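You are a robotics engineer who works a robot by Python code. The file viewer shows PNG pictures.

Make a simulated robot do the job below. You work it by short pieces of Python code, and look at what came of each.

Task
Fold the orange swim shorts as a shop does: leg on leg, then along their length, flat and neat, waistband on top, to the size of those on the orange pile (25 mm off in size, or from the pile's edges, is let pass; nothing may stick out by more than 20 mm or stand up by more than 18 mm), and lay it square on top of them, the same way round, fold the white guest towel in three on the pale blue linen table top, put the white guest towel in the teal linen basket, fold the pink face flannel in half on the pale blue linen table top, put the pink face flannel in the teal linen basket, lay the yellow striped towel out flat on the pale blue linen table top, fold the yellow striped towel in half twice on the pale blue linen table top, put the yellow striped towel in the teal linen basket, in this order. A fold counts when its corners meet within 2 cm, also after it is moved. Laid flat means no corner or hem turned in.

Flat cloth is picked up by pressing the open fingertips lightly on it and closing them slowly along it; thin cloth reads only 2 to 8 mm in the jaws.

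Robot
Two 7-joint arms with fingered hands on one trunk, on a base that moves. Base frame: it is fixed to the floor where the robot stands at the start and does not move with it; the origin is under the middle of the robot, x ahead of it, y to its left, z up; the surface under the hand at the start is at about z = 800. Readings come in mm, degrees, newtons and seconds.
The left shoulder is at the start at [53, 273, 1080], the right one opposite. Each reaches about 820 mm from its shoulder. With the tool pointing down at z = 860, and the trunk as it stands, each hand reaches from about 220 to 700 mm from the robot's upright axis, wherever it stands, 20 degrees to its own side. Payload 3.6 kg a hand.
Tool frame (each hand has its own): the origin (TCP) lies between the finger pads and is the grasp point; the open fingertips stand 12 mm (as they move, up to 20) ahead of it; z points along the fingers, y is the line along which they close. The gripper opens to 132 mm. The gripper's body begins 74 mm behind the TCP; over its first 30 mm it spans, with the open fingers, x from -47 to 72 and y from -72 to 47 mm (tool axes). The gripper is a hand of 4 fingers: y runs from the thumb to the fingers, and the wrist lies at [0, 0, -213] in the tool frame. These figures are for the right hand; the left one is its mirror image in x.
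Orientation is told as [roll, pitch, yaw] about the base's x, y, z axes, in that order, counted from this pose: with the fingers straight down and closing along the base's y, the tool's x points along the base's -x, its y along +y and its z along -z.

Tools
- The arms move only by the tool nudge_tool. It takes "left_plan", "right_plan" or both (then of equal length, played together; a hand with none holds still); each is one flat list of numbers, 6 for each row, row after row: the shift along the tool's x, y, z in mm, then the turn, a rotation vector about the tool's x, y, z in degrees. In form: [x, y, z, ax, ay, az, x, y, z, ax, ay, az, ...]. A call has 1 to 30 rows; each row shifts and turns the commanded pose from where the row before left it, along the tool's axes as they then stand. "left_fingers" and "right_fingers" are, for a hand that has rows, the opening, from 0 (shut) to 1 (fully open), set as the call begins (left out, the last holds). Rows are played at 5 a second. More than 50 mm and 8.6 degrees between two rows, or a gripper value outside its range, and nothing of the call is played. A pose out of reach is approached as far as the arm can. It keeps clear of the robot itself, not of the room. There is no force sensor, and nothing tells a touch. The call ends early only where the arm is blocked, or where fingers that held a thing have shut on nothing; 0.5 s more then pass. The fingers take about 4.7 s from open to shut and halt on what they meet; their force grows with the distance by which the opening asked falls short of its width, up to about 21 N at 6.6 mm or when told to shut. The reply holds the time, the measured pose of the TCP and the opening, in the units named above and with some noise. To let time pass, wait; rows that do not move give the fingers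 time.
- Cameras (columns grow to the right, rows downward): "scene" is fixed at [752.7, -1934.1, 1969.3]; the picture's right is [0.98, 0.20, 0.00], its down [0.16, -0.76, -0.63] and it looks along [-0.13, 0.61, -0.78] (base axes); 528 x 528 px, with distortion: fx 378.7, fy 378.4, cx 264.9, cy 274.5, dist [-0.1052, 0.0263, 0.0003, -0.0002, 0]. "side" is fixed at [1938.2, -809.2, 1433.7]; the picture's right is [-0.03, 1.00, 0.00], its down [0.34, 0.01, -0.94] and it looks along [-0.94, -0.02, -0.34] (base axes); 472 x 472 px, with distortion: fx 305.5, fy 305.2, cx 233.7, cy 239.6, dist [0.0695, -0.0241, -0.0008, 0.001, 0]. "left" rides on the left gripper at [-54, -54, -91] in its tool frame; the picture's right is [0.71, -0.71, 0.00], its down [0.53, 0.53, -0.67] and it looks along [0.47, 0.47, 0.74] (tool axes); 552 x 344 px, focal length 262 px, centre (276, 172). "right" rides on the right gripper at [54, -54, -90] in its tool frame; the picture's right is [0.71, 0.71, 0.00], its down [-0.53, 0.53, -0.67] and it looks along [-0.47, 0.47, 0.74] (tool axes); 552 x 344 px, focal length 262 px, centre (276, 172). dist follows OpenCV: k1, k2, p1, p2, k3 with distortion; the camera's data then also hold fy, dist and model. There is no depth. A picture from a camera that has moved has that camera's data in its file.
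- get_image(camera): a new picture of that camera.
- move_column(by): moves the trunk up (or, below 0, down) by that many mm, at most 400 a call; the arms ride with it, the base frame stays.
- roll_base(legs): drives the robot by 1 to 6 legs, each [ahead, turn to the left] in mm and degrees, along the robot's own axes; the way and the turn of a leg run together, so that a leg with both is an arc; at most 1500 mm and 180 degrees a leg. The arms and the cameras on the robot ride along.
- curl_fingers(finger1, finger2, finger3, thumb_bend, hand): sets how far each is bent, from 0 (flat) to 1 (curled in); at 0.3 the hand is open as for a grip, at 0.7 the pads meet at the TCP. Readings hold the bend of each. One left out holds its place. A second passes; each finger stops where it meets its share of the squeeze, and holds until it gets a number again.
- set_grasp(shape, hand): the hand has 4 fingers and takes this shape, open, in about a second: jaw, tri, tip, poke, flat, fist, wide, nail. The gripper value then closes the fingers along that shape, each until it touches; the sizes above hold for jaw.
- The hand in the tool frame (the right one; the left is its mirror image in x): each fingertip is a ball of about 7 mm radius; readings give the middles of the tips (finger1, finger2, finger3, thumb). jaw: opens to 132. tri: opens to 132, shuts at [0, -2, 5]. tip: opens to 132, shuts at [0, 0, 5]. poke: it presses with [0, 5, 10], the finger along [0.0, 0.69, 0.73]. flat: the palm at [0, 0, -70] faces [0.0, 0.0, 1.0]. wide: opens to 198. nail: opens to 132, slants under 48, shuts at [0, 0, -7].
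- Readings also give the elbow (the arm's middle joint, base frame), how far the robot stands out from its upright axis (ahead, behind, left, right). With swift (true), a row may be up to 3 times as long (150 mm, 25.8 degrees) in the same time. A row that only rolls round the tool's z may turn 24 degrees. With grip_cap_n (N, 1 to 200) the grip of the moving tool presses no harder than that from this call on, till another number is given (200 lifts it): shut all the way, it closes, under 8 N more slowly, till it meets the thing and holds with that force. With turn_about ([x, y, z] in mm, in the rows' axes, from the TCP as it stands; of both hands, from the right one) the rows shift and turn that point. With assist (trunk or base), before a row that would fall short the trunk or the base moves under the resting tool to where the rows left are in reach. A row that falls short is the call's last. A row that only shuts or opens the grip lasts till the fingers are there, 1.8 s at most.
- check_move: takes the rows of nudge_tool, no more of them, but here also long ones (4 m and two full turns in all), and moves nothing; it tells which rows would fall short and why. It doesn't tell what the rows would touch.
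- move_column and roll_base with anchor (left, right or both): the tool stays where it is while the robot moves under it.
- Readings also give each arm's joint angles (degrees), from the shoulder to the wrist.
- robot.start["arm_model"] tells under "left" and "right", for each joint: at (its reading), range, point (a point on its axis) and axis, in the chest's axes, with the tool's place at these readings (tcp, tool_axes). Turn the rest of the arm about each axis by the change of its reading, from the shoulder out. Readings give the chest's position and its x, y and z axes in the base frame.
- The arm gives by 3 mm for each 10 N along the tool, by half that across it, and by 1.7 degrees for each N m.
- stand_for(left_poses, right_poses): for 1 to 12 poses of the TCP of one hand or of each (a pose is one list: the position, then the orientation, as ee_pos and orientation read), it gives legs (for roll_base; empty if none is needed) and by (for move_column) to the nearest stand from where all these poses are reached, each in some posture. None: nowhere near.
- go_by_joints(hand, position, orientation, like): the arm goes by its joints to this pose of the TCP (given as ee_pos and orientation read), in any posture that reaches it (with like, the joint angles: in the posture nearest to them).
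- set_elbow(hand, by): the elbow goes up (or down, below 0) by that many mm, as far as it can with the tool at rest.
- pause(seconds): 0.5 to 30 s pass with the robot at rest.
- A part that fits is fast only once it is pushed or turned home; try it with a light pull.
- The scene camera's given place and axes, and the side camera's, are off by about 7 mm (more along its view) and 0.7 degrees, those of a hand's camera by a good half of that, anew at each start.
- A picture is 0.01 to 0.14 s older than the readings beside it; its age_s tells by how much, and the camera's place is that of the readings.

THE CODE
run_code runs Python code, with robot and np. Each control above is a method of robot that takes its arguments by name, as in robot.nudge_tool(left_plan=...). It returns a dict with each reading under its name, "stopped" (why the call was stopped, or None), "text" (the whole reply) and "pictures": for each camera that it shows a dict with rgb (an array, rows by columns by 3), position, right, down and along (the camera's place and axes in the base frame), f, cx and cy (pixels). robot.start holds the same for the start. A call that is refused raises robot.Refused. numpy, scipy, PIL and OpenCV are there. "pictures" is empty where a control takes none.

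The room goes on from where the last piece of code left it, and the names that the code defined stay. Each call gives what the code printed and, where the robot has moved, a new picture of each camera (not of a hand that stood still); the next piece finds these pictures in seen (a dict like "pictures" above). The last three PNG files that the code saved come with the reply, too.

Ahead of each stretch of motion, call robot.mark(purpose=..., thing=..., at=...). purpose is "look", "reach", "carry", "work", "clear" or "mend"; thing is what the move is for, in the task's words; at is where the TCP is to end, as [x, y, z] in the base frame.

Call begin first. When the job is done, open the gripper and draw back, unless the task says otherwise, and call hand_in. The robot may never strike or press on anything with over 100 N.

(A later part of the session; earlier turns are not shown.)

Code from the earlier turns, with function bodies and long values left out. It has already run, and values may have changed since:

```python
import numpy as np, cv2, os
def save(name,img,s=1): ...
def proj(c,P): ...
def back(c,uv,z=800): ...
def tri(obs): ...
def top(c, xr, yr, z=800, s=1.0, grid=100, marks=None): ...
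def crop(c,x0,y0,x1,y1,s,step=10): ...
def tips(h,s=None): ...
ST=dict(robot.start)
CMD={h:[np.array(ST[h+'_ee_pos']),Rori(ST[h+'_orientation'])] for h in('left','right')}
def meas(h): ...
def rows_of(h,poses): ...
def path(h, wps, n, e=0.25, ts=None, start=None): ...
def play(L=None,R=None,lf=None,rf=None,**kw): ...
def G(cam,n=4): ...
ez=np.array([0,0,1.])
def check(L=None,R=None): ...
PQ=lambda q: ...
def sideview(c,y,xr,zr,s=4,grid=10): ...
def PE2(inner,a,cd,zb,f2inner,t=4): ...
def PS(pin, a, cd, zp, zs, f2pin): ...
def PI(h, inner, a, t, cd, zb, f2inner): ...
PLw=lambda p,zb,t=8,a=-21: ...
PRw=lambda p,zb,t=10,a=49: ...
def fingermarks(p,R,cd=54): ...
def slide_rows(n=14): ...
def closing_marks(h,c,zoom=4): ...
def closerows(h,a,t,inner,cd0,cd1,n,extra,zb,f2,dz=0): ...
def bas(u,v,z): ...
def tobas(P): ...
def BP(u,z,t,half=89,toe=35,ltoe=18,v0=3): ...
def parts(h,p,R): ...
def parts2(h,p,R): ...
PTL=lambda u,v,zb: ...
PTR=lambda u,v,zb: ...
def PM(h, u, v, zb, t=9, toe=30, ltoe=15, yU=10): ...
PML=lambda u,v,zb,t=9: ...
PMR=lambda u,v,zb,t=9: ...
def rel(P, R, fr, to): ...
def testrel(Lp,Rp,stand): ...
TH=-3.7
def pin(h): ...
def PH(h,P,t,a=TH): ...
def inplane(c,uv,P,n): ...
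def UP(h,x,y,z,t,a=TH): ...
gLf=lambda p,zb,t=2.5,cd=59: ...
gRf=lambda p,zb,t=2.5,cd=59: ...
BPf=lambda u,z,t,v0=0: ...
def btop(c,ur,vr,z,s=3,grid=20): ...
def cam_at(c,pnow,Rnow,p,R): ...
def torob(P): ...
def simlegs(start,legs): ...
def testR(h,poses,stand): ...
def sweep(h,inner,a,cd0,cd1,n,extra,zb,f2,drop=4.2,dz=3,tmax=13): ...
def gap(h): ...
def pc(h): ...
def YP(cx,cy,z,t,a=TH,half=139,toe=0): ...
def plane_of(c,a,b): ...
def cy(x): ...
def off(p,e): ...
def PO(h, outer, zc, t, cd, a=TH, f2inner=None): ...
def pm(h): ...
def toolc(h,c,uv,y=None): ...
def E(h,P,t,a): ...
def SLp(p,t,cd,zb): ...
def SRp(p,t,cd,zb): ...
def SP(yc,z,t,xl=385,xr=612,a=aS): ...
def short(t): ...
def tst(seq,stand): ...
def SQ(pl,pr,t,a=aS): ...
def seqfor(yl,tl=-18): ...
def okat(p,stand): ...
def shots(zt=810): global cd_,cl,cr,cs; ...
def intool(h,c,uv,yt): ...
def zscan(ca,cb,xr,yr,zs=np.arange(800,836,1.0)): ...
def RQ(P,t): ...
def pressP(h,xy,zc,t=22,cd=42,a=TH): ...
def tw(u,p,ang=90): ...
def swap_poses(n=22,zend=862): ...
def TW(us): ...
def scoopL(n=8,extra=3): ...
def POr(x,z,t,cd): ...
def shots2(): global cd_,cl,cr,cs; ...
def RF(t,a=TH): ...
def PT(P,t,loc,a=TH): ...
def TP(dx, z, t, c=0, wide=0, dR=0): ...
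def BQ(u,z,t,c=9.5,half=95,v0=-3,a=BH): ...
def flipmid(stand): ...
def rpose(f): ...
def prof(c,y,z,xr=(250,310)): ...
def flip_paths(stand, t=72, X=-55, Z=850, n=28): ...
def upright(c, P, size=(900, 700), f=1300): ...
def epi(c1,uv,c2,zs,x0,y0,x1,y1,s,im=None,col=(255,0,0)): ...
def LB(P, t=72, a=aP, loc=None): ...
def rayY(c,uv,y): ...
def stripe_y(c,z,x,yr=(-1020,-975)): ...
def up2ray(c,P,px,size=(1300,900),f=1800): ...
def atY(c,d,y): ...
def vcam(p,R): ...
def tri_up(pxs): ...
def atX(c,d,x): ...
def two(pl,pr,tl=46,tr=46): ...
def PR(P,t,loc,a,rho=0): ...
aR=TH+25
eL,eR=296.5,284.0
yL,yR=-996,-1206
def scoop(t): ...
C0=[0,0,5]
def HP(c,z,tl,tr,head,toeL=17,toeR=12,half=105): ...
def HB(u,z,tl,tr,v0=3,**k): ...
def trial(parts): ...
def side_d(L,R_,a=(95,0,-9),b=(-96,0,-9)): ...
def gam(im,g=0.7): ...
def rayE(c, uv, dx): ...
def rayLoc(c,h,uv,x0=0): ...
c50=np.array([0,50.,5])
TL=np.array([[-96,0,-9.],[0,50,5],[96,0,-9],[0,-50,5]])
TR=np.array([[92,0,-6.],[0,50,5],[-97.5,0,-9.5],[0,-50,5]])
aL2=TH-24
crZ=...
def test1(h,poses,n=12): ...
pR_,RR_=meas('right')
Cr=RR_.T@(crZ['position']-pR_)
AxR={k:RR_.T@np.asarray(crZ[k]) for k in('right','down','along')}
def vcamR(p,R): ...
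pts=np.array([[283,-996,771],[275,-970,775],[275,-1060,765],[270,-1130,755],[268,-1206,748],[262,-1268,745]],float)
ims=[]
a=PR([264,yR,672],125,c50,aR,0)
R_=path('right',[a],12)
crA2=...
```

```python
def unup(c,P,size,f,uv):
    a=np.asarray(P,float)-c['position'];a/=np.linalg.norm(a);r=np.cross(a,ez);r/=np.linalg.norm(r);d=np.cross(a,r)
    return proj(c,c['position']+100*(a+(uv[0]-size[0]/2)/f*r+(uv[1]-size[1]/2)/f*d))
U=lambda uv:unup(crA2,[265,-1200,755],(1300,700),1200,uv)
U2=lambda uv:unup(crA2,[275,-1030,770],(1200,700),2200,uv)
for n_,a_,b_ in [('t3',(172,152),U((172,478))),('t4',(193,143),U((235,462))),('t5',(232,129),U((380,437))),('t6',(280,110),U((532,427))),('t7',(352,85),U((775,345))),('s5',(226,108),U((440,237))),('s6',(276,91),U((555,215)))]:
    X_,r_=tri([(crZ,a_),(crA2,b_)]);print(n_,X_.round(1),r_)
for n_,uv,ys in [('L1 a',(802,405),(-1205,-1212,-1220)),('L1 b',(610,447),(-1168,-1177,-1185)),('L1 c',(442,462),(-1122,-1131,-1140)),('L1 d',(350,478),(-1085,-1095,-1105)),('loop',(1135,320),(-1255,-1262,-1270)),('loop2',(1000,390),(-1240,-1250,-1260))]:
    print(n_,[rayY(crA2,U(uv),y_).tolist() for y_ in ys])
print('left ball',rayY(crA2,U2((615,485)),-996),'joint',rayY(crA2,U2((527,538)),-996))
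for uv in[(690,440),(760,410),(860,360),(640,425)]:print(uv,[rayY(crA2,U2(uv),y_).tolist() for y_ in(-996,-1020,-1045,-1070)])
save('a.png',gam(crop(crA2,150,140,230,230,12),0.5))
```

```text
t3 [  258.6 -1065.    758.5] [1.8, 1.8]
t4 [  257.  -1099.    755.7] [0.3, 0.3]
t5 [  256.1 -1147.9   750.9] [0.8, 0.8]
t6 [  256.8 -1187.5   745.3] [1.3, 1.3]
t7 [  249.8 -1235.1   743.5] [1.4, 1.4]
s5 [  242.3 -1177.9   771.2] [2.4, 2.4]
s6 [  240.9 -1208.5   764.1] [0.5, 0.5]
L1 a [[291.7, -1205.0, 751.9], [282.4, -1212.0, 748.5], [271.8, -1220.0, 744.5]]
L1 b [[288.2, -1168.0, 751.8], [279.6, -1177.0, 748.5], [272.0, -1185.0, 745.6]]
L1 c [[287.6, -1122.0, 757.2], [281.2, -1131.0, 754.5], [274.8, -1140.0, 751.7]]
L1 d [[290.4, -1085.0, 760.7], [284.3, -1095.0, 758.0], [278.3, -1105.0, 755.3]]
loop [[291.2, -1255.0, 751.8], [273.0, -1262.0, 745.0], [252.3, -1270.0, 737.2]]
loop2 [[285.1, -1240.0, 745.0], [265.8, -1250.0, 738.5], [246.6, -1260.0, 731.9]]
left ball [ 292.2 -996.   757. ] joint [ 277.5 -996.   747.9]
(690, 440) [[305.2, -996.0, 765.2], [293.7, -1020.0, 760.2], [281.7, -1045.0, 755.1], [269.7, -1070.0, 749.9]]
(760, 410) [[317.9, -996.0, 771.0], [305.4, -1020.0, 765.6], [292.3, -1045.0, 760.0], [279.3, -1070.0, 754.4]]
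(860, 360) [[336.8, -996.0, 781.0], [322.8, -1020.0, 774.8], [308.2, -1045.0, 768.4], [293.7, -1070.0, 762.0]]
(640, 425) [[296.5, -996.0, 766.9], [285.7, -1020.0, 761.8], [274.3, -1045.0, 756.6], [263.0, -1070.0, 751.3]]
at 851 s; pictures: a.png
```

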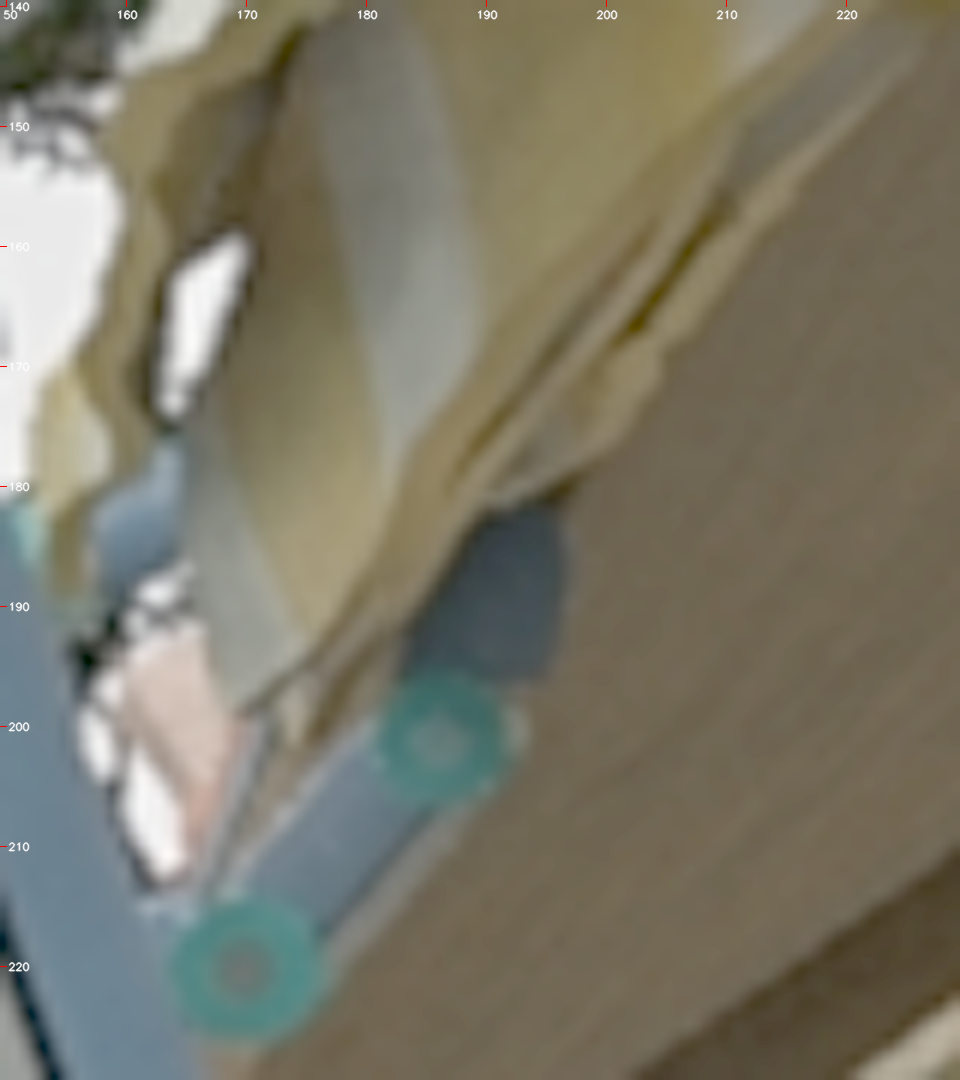

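```python
yR2=-1220;eR2=eR-0.8
w1=PR([eR2+4,-1216,722],133,c50,TH+14,0);w2=PR([eR2+10,yR2,742],135,c50,TH+10.5,0);w3=PR([eR2+10,yR2,758],135,c50,TH+10.5,0)
R_=path('right',[w1,w2,w3],18,ts=np.array([1.7,2.7,3.6]))
pL_,RL_=CMD['left']
l4=PR([eL+1.5,yL,755],90,c50,aL2,8)
L=path('left',[(pL_+np.array([0.3,0,0]),RL_),l4],18,ts=np.array([1.7,3.6]))
for p in R_[1::3]+[R_[-1]]:print((p[0]+TR@p[1].T).round(0).tolist())
print((l4[0]+TL@l4[1].T).round(0).tolist(),side_d(L,R_))
arcR=[PR([eR2+dx,yR2,z],t,c50,TH+toe,0) for dx,z,t,toe in[(-6.5,759.5,125,13),(-19,764.5,112,16),(-28.5,773,97,19),(-32.5,779,90,20)]]
for p in arcR:print('arc',(p[0]+TR@p[1].T).round(0).tolist())
print(check(L,R_),test1('right',[w1,w2,w3]+arcR,28))
print([rayE(crA2,U((770,65)),d_).tolist() for d_ in(-45,-55,-65)],[rayE(crA2,U((940,230)),d_).tolist() for d_ in(-35,-45,-55)])
```

```text
[[263.0, -1307.0, 713.0], [268.0, -1207.0, 679.0], [196.0, -1130.0, 711.0], [212.0, -1227.0, 760.0]]
[[264.0, -1311.0, 732.0], [278.0, -1211.0, 700.0], [210.0, -1129.0, 729.0], [217.0, -1228.0, 777.0]]
[[263.0, -1314.0, 748.0], [286.0, -1215.0, 719.0], [223.0, -1128.0, 746.0], [220.0, -1228.0, 793.0]]
[[262.0, -1316.0, 762.0], [291.0, -1219.0, 734.0], [233.0, -1129.0, 759.0], [222.0, -1229.0, 805.0]]
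[[261.0, -1316.0, 774.0], [293.0, -1220.0, 747.0], [236.0, -1129.0, 772.0], [223.0, -1228.0, 817.0]]
[[261.0, -1316.0, 784.0], [293.0, -1220.0, 757.0], [236.0, -1129.0, 782.0], [223.0, -1228.0, 827.0]]
[[261.0, -1316.0, 786.0], [293.0, -1220.0, 758.0], [236.0, -1129.0, 783.0], [223.0, -1228.0, 829.0]]
[[327.0, -911.0, 818.0], [298.0, -996.0, 755.0], [238.0, -1080.0, 791.0], [292.0, -1008.0, 854.0]] 51.713355440130485
arc [[254.0, -1317.0, 794.0], [277.0, -1220.0, 760.0], [221.0, -1130.0, 792.0], [220.0, -1229.0, 841.0]]
arc [[256.0, -1316.0, 807.0], [264.0, -1220.0, 764.0], [212.0, -1132.0, 805.0], [228.0, -1228.0, 857.0]]
arc [[263.0, -1313.0, 821.0], [255.0, -1220.0, 773.0], [209.0, -1131.0, 821.0], [243.0, -1223.0, 872.0]]
arc [[266.0, -1311.0, 829.0], [251.0, -1220.0, 779.0], [209.0, -1130.0, 829.0], [251.0, -1220.0, 879.0]]
left n 18 max step 2.4 0.0
right n 18 max step 7.1 1.9
every row is in reach
True ['every row is in reach']
[[236.7, -1244.2, 766.7], [226.2, -1252.4, 758.2], [215.8, -1260.5, 749.7]] [[246.0, -1255.9, 748.1], [235.7, -1261.8, 742.7], [225.3, -1267.7, 737.3]]
at 851 s; pictures: scene, side
```

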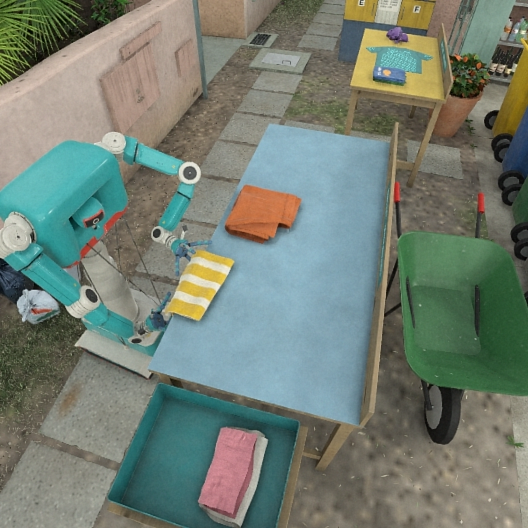

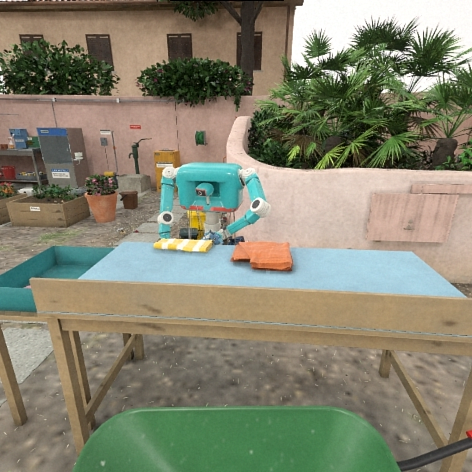

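```python
w1=PR([eR2+4,-1216,720],133,c50,TH+14,0);w2=PR([eR2+13,yR2,740],136,c50,TH+10.5,0);w3=PR([eR2+13,yR2,757],136,c50,TH+10.5,0)
R_=path('right',[w1,w2,w3],18,ts=np.array([1.7,2.7,3.6]))
if check(L,R_):
    robot.mark(purpose='reach',thing='yellow striped towel',at=[float(v) for v in w3[0]])
    play(L,R_,lf=0.67)
    for h in('left','right'):print(tips(h,ST).round(1))
    crB2=G('right',12);clB2=G('left',8)
    save('a.png',cv2.resize(gam(crB2['rgb'],0.55),None,fx=2.6,fy=2.6,interpolation=cv2.INTER_CUBIC))
    save('b.png',cv2.resize(gam(clB2['rgb'],0.6),None,fx=2.6,fy=2.6,interpolation=cv2.INTER_CUBIC))
```

```text
left n 18 max step 2.4 0.0
right n 18 max step 6.8 1.9
every row is in reach
[[  326.4  -907.8   816.4]
 [  298.4  -994.2   753.2]
 [  237.8 -1077.9   790.2]
 [  292.1 -1006.    854.2]]
[[  265.7 -1315.8   783. ]
 [  298.1 -1219.1   756.3]
 [  240.1 -1128.5   781.1]
 [  226.  -1229.1   826.6]]
at 855 s; pictures: scene, right, left, side, a.png, b.png
```

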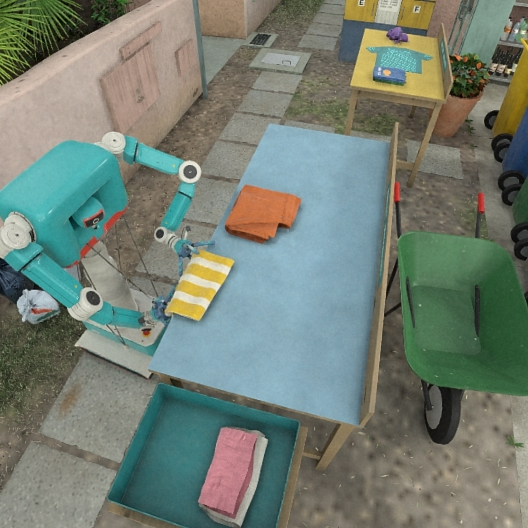

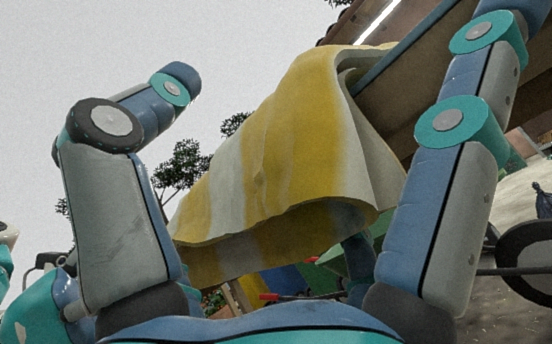

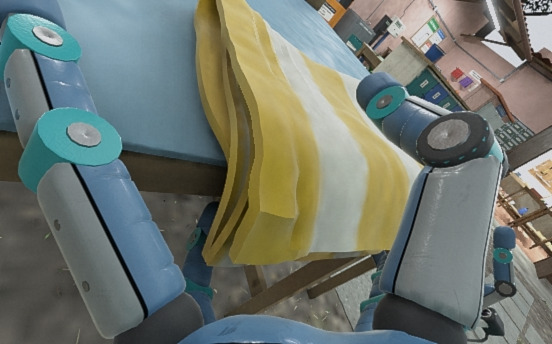

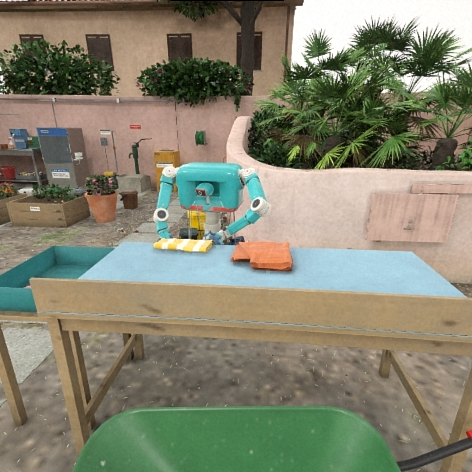

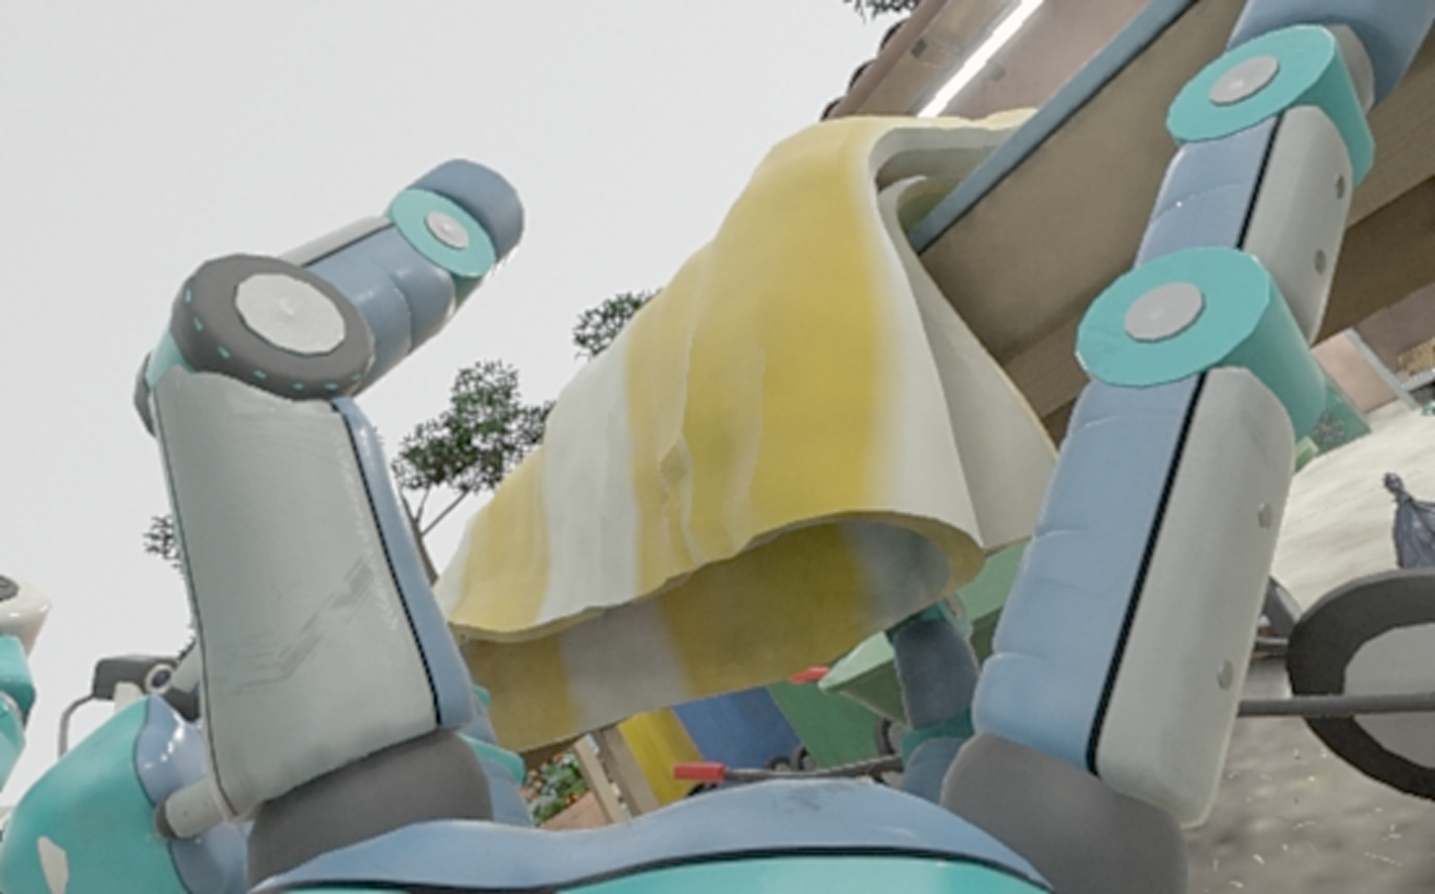

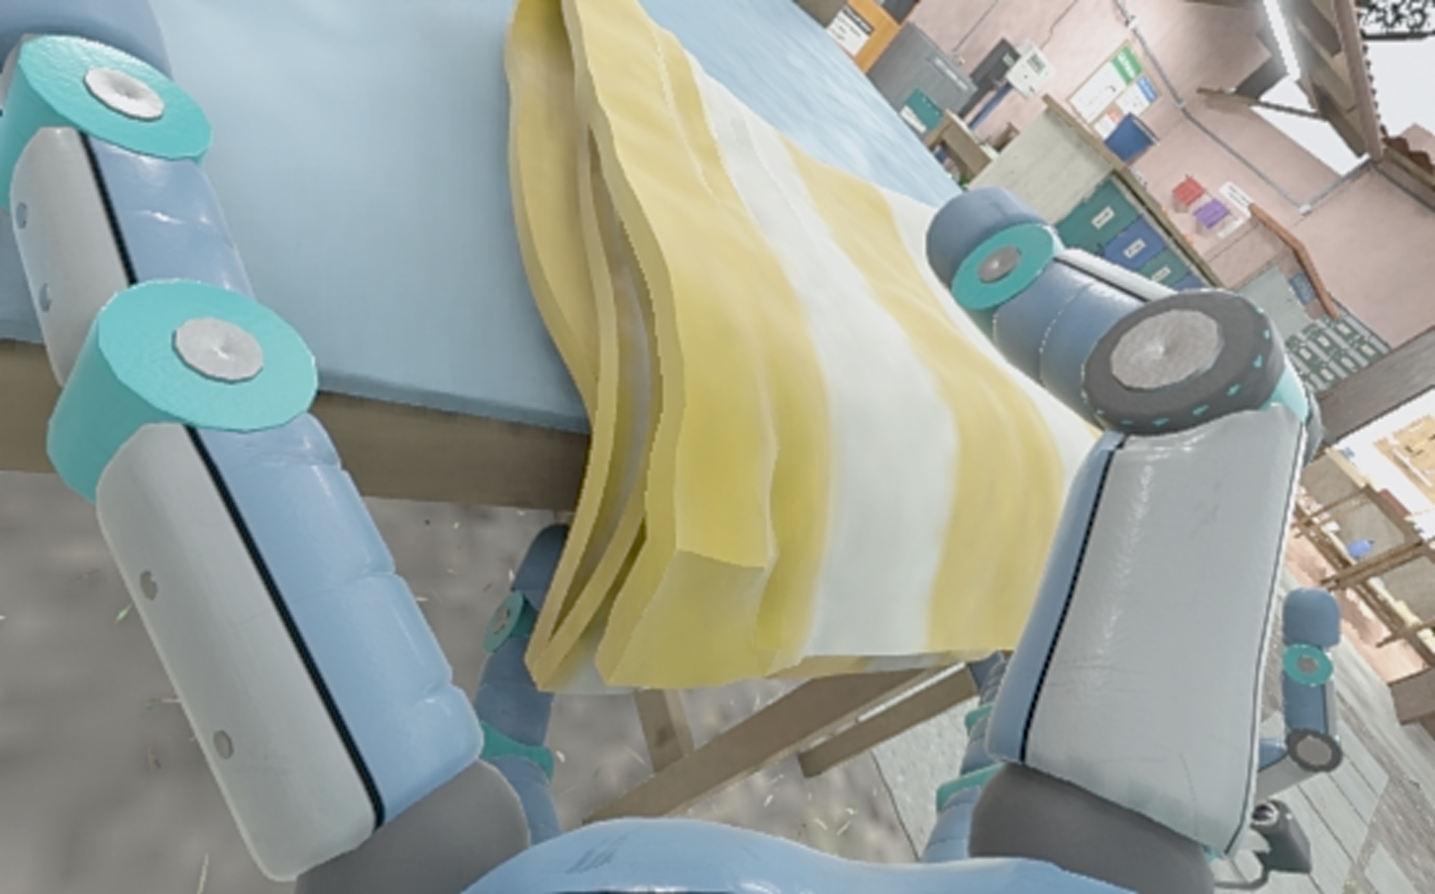

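```python
for uv in[(227,165),(224,180),(220,195),(217,205),(212,222)]:
    print(uv,[rayE(clB2,uv,d_).tolist() for d_ in(-5,-12,-20)])
for uv in[(196,40),(198,80),(204,115),(215,142),(226,160)]:
    print('L1 hem',back(clB2,uv,798).round(1))
print(proj(clB2,np.array([[287,-972,772],[287,-978,772],[287,-984,772],[287,-990,772.]])).round(0))
save('a.png',gam(crop(clB2,180,120,280,270,8),0.6))
```

```text
(227, 165) [[293.0, -970.2, 801.9], [286.4, -963.5, 809.3], [278.9, -955.9, 817.7]]
(224, 180) [[292.8, -974.2, 792.6], [286.2, -967.1, 801.1], [278.7, -958.9, 810.7]]
(220, 195) [[292.5, -978.4, 781.8], [286.0, -970.7, 791.5], [278.5, -962.0, 802.6]]
(217, 205) [[292.4, -981.4, 773.5], [285.8, -973.4, 784.2], [278.4, -964.3, 796.4]]
(212, 222) [[292.0, -987.4, 757.3], [285.5, -978.7, 769.8], [278.1, -968.7, 784.2]]
L1 hem [ 396.5 -985.   798. ]
L1 hem [ 352.2 -975.   798. ]
L1 hem [ 325. -971.  798.]
L1 hem [ 308.7 -971.8  798. ]
L1 hem [ 299.2 -974.2  798. ]
[[200. 217.]
 [212. 217.]
 [223. 216.]
 [234. 216.]]
at 855 s; pictures: a.png
```

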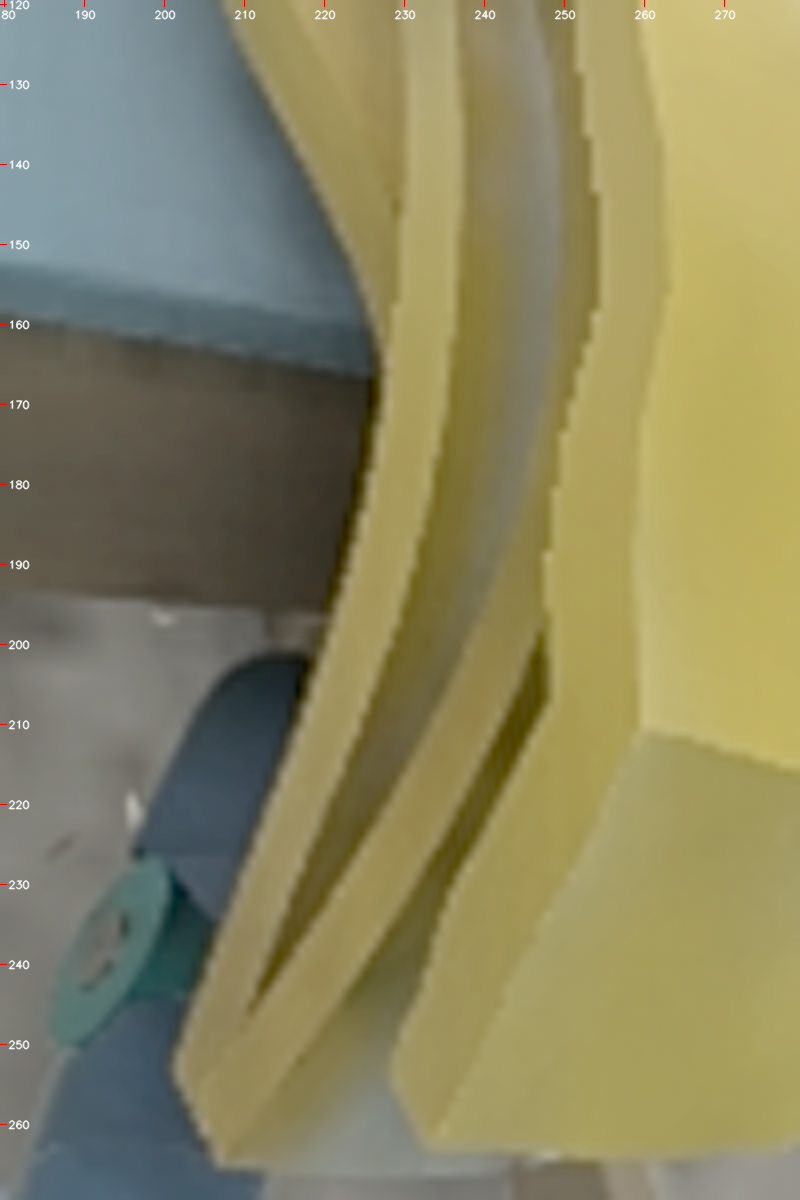

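```python
c40=np.array([0,39.9,4.5]);yL2=-1005;eL2=eL-0.5
arcL=[PR([eL2+dx,y_,z+1.2],90,c40,aL2,rho) for dx,y_,z,rho in[(1.5,yL2,764,8),(-5.5,yL2,766.3,8),(-11.3,yL2,770.7,7),(-16,yL2,777,5),(-18.5,yL2,783,3)]]
L=path('left',arcL,24,e=0.15,ts=np.array([1.2,2.1,3.0,3.9,4.7]))
arcR=[PR([eR2+dx,yR2,z],t,c50,TH+toe,0) for dx,z,t,toe in[(6,759.5,134,11),(-7.5,759.8,125,13),(-20,764.5,112,16),(-29.5,773,98,19),(-33.5,780,90,20)]]
R_=path('right',arcR,24,e=0.15,ts=np.array([0.6,1.6,2.7,3.9,4.7]))
T40=TL.copy();T40[1]=c40;T40[3]=[0,-40,4.5]
for p in arcL:print((p[0]+T40@p[1].T).round(0).tolist())
print(side_d(L,R_))
if check(L,R_):
    robot.mark(purpose='reach',thing='yellow striped towel',at=[float(v) for v in arcR[-1][0]])
    play(L,R_,lf=0.495)
    for h in('left','right'):print(tips(h,ST).round(1),np.round(ST[h+'_fingertips'],1).tolist())
    crC2=G('right',10);clC2=G('left',10)
    save('a.png',cv2.resize(gam(crC2['rgb'],0.65),None,fx=2.6,fy=2.6,interpolation=cv2.INTER_CUBIC))
    save('b.png',cv2.resize(gam(clC2['rgb'],0.6),None,fx=2.6,fy=2.6,interpolation=cv2.INTER_CUBIC))
```

```text
[[327.0, -919.0, 818.0], [298.0, -1005.0, 765.0], [239.0, -1088.0, 791.0], [292.0, -1015.0, 844.0]]
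[[320.0, -919.0, 820.0], [290.0, -1005.0, 768.0], [232.0, -1088.0, 794.0], [285.0, -1015.0, 847.0]]
[[315.0, -919.0, 823.0], [285.0, -1005.0, 772.0], [226.0, -1087.0, 800.0], [280.0, -1014.0, 851.0]]
[[311.0, -917.0, 826.0], [280.0, -1005.0, 778.0], [222.0, -1086.0, 810.0], [277.0, -1011.0, 858.0]]
[[309.0, -916.0, 829.0], [278.0, -1005.0, 784.0], [220.0, -1085.0, 819.0], [276.0, -1009.0, 864.0]]
46.012777842985486
left n 24 max step 2.3 0.5
right n 24 max step 2.4 2.6
every row is in reach
[[  310.5  -913.2   829.3]
 [  279.8 -1002.9   783.8]
 [  223.3 -1082.3   817.8]
 [  277.1 -1006.3   862.7]] [[-96.1, -0.8, -8.8], [0.0, 39.4, 5.5], [94.5, 0.0, -7.8], [-0.2, -39.7, 4.7]]
[[  266.9 -1310.9   828. ]
 [  252.1 -1219.3   777.9]
 [  210.9 -1130.2   828.6]
 [  252.1 -1220.5   879.1]] [[91.6, -0.1, -6.1], [-0.4, 50.2, 5.1], [-97.5, -0.4, -9.5], [0.6, -51.0, 5.1]]
at 860 s; pictures: scene, right, left, side, a.png, b.png
```

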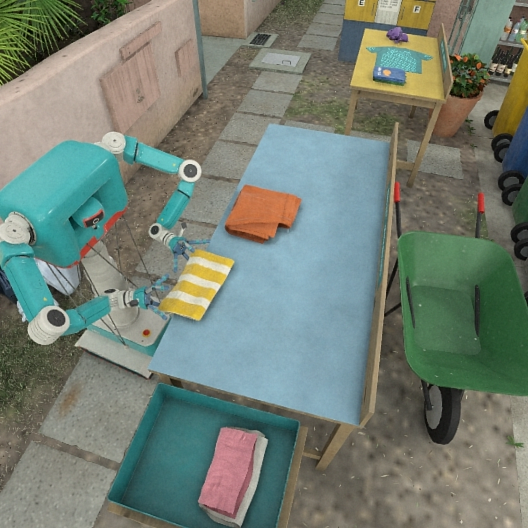

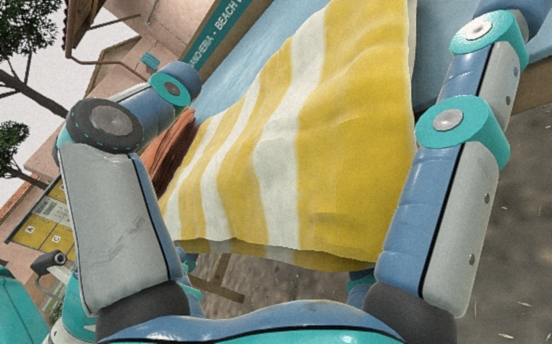

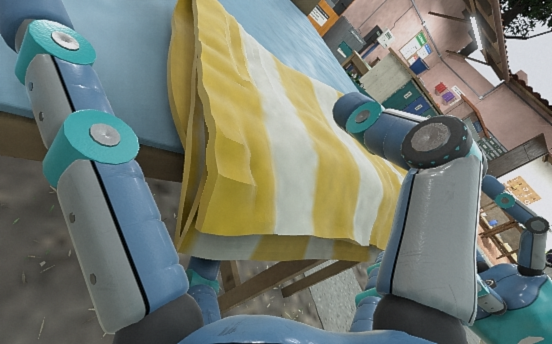

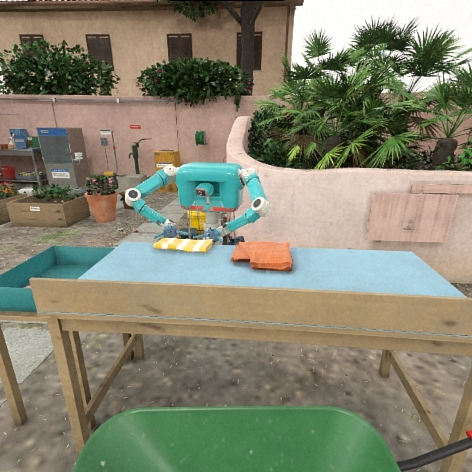

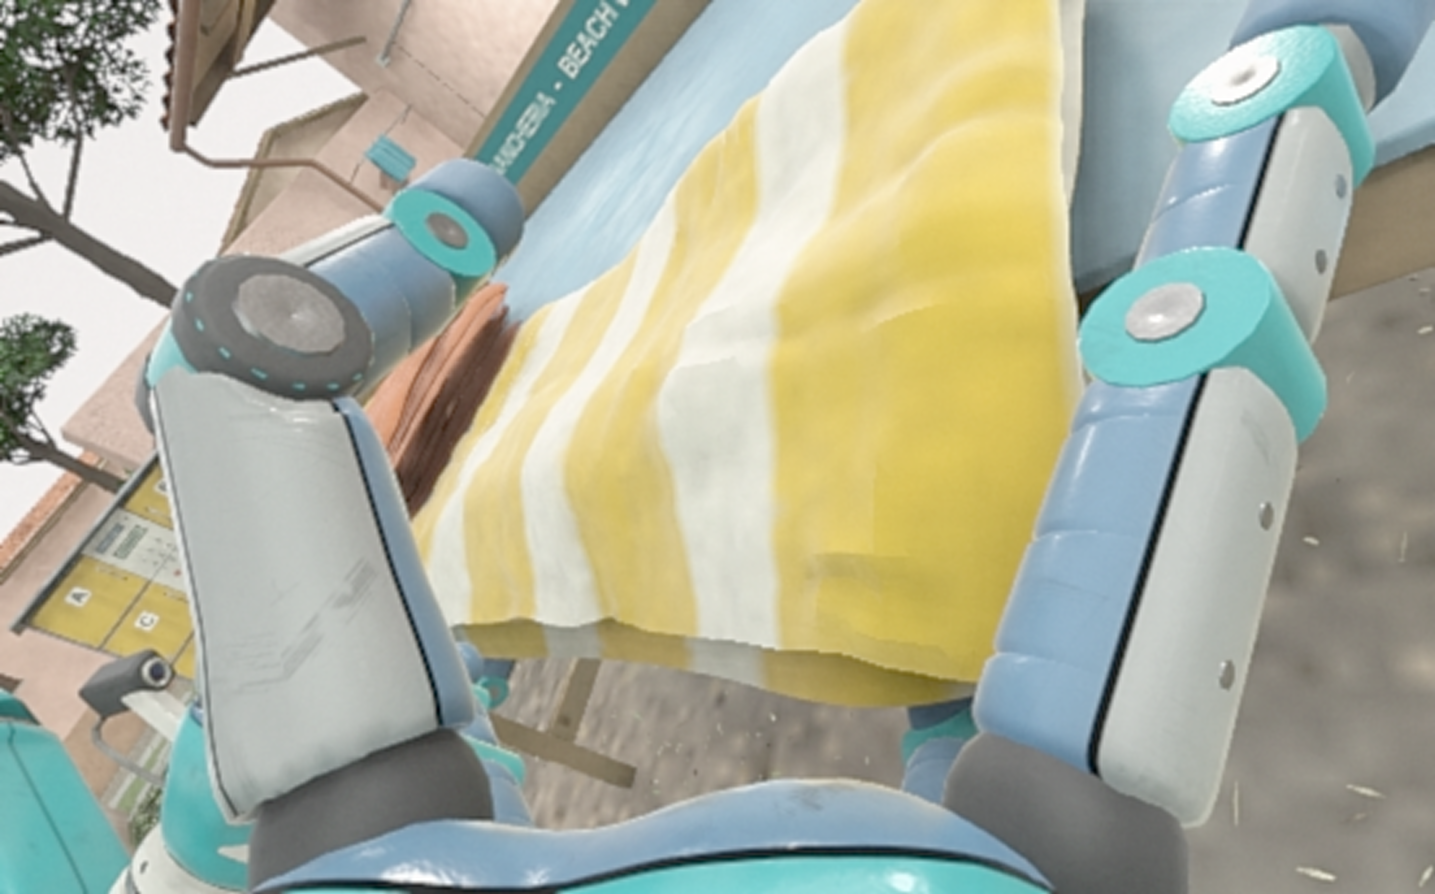

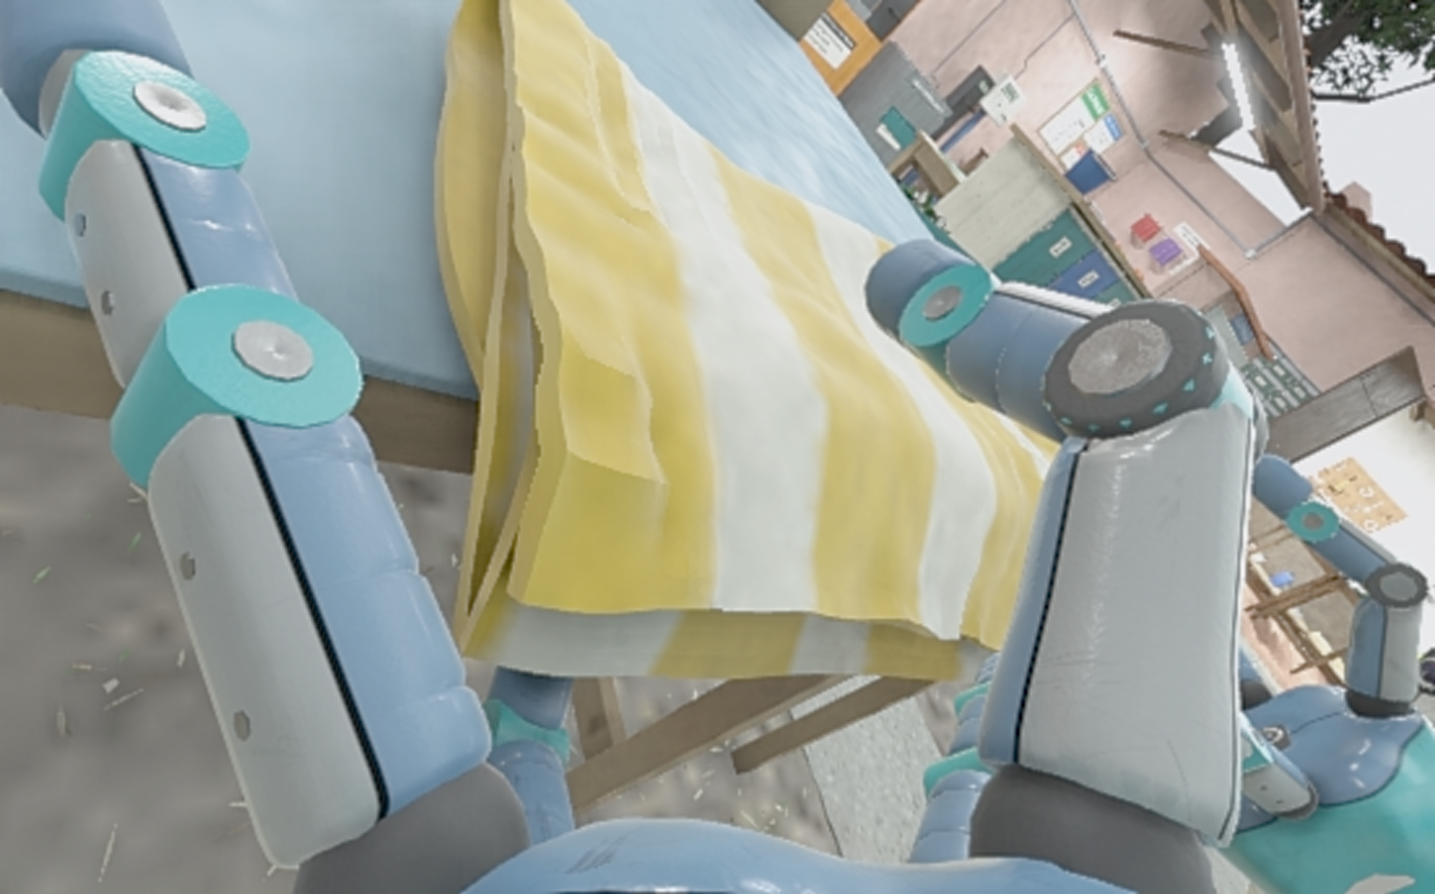

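```python
print([rayY(clC2,uv,y_).tolist() for uv,y_ in[((180,253),-967),((252,259),-1007),((305,259),-1064),((333,259),-1100),((196,229),-964),((275,234),-1005)]])
lC=PR([eL2-17.5,-1007,815.5],90,C0,aL2,0);rC=PR([eR2-33.5,yR2,815.5],90,C0,TH+20,0)
L=path('left',[lC],8,e=0.2);L+= [L[-1]]*8
R_=path('right',[rC],11,e=0.2);R_+=[R_[-1]]*5
robot.mark(purpose='reach',thing='yellow striped towel',at=[float(v) for v in rC[0]])
play(L,R_,lf=0,rf=0)
for h in('left','right'):print(gap(h),ST[h+'_gripper_width'],tips(h,ST).round(1),np.round(ST[h+'_fingertips'],1).tolist())
crD2=G('right',10);clD2=G('left',10);csD2=G('scene',8)
save('a.png',cv2.resize(gam(crD2['rgb'],0.65),None,fx=2.6,fy=2.6,interpolation=cv2.INTER_CUBIC))
save('b.png',cv2.resize(gam(clD2['rgb'],0.6),None,fx=2.6,fy=2.6,interpolation=cv2.INTER_CUBIC))
save('c.png',top(csD2,(150,540),(-1350,-880),z=820,s=2.2,grid=50))
```

```text
[[253.1, -967.0, 789.5], [247.9, -1007.0, 784.5], [245.2, -1064.0, 773.9], [241.2, -1100.0, 772.9], [254.6, -964.0, 807.1], [251.4, -1005.0, 805.5]]
18.4 0.8 [[  316.   -932.    812.8]
 [  280.8 -1006.2   804.1]
 [  240.3 -1074.1   814.1]
 [  281.3 -1006.4   822.5]] [[-81.6, 0.8, 2.6], [0.5, 9.7, 6.0], [79.5, -0.2, 1.6], [0.5, -8.7, 6.4]]
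19.1 2.5 [[  268.8 -1308.4   813.7]
 [  252.4 -1218.8   801.8]
 [  216.2 -1134.    813.9]
 [  253.4 -1218.5   820.9]] [[90.4, -0.1, -3.8], [-0.2, 12.0, 5.4], [-91.7, 0.0, -5.6], [-0.2, -7.1, 6.5]]
at 864 s; pictures: scene, right, left, side, a.png, b.png, c.png
```

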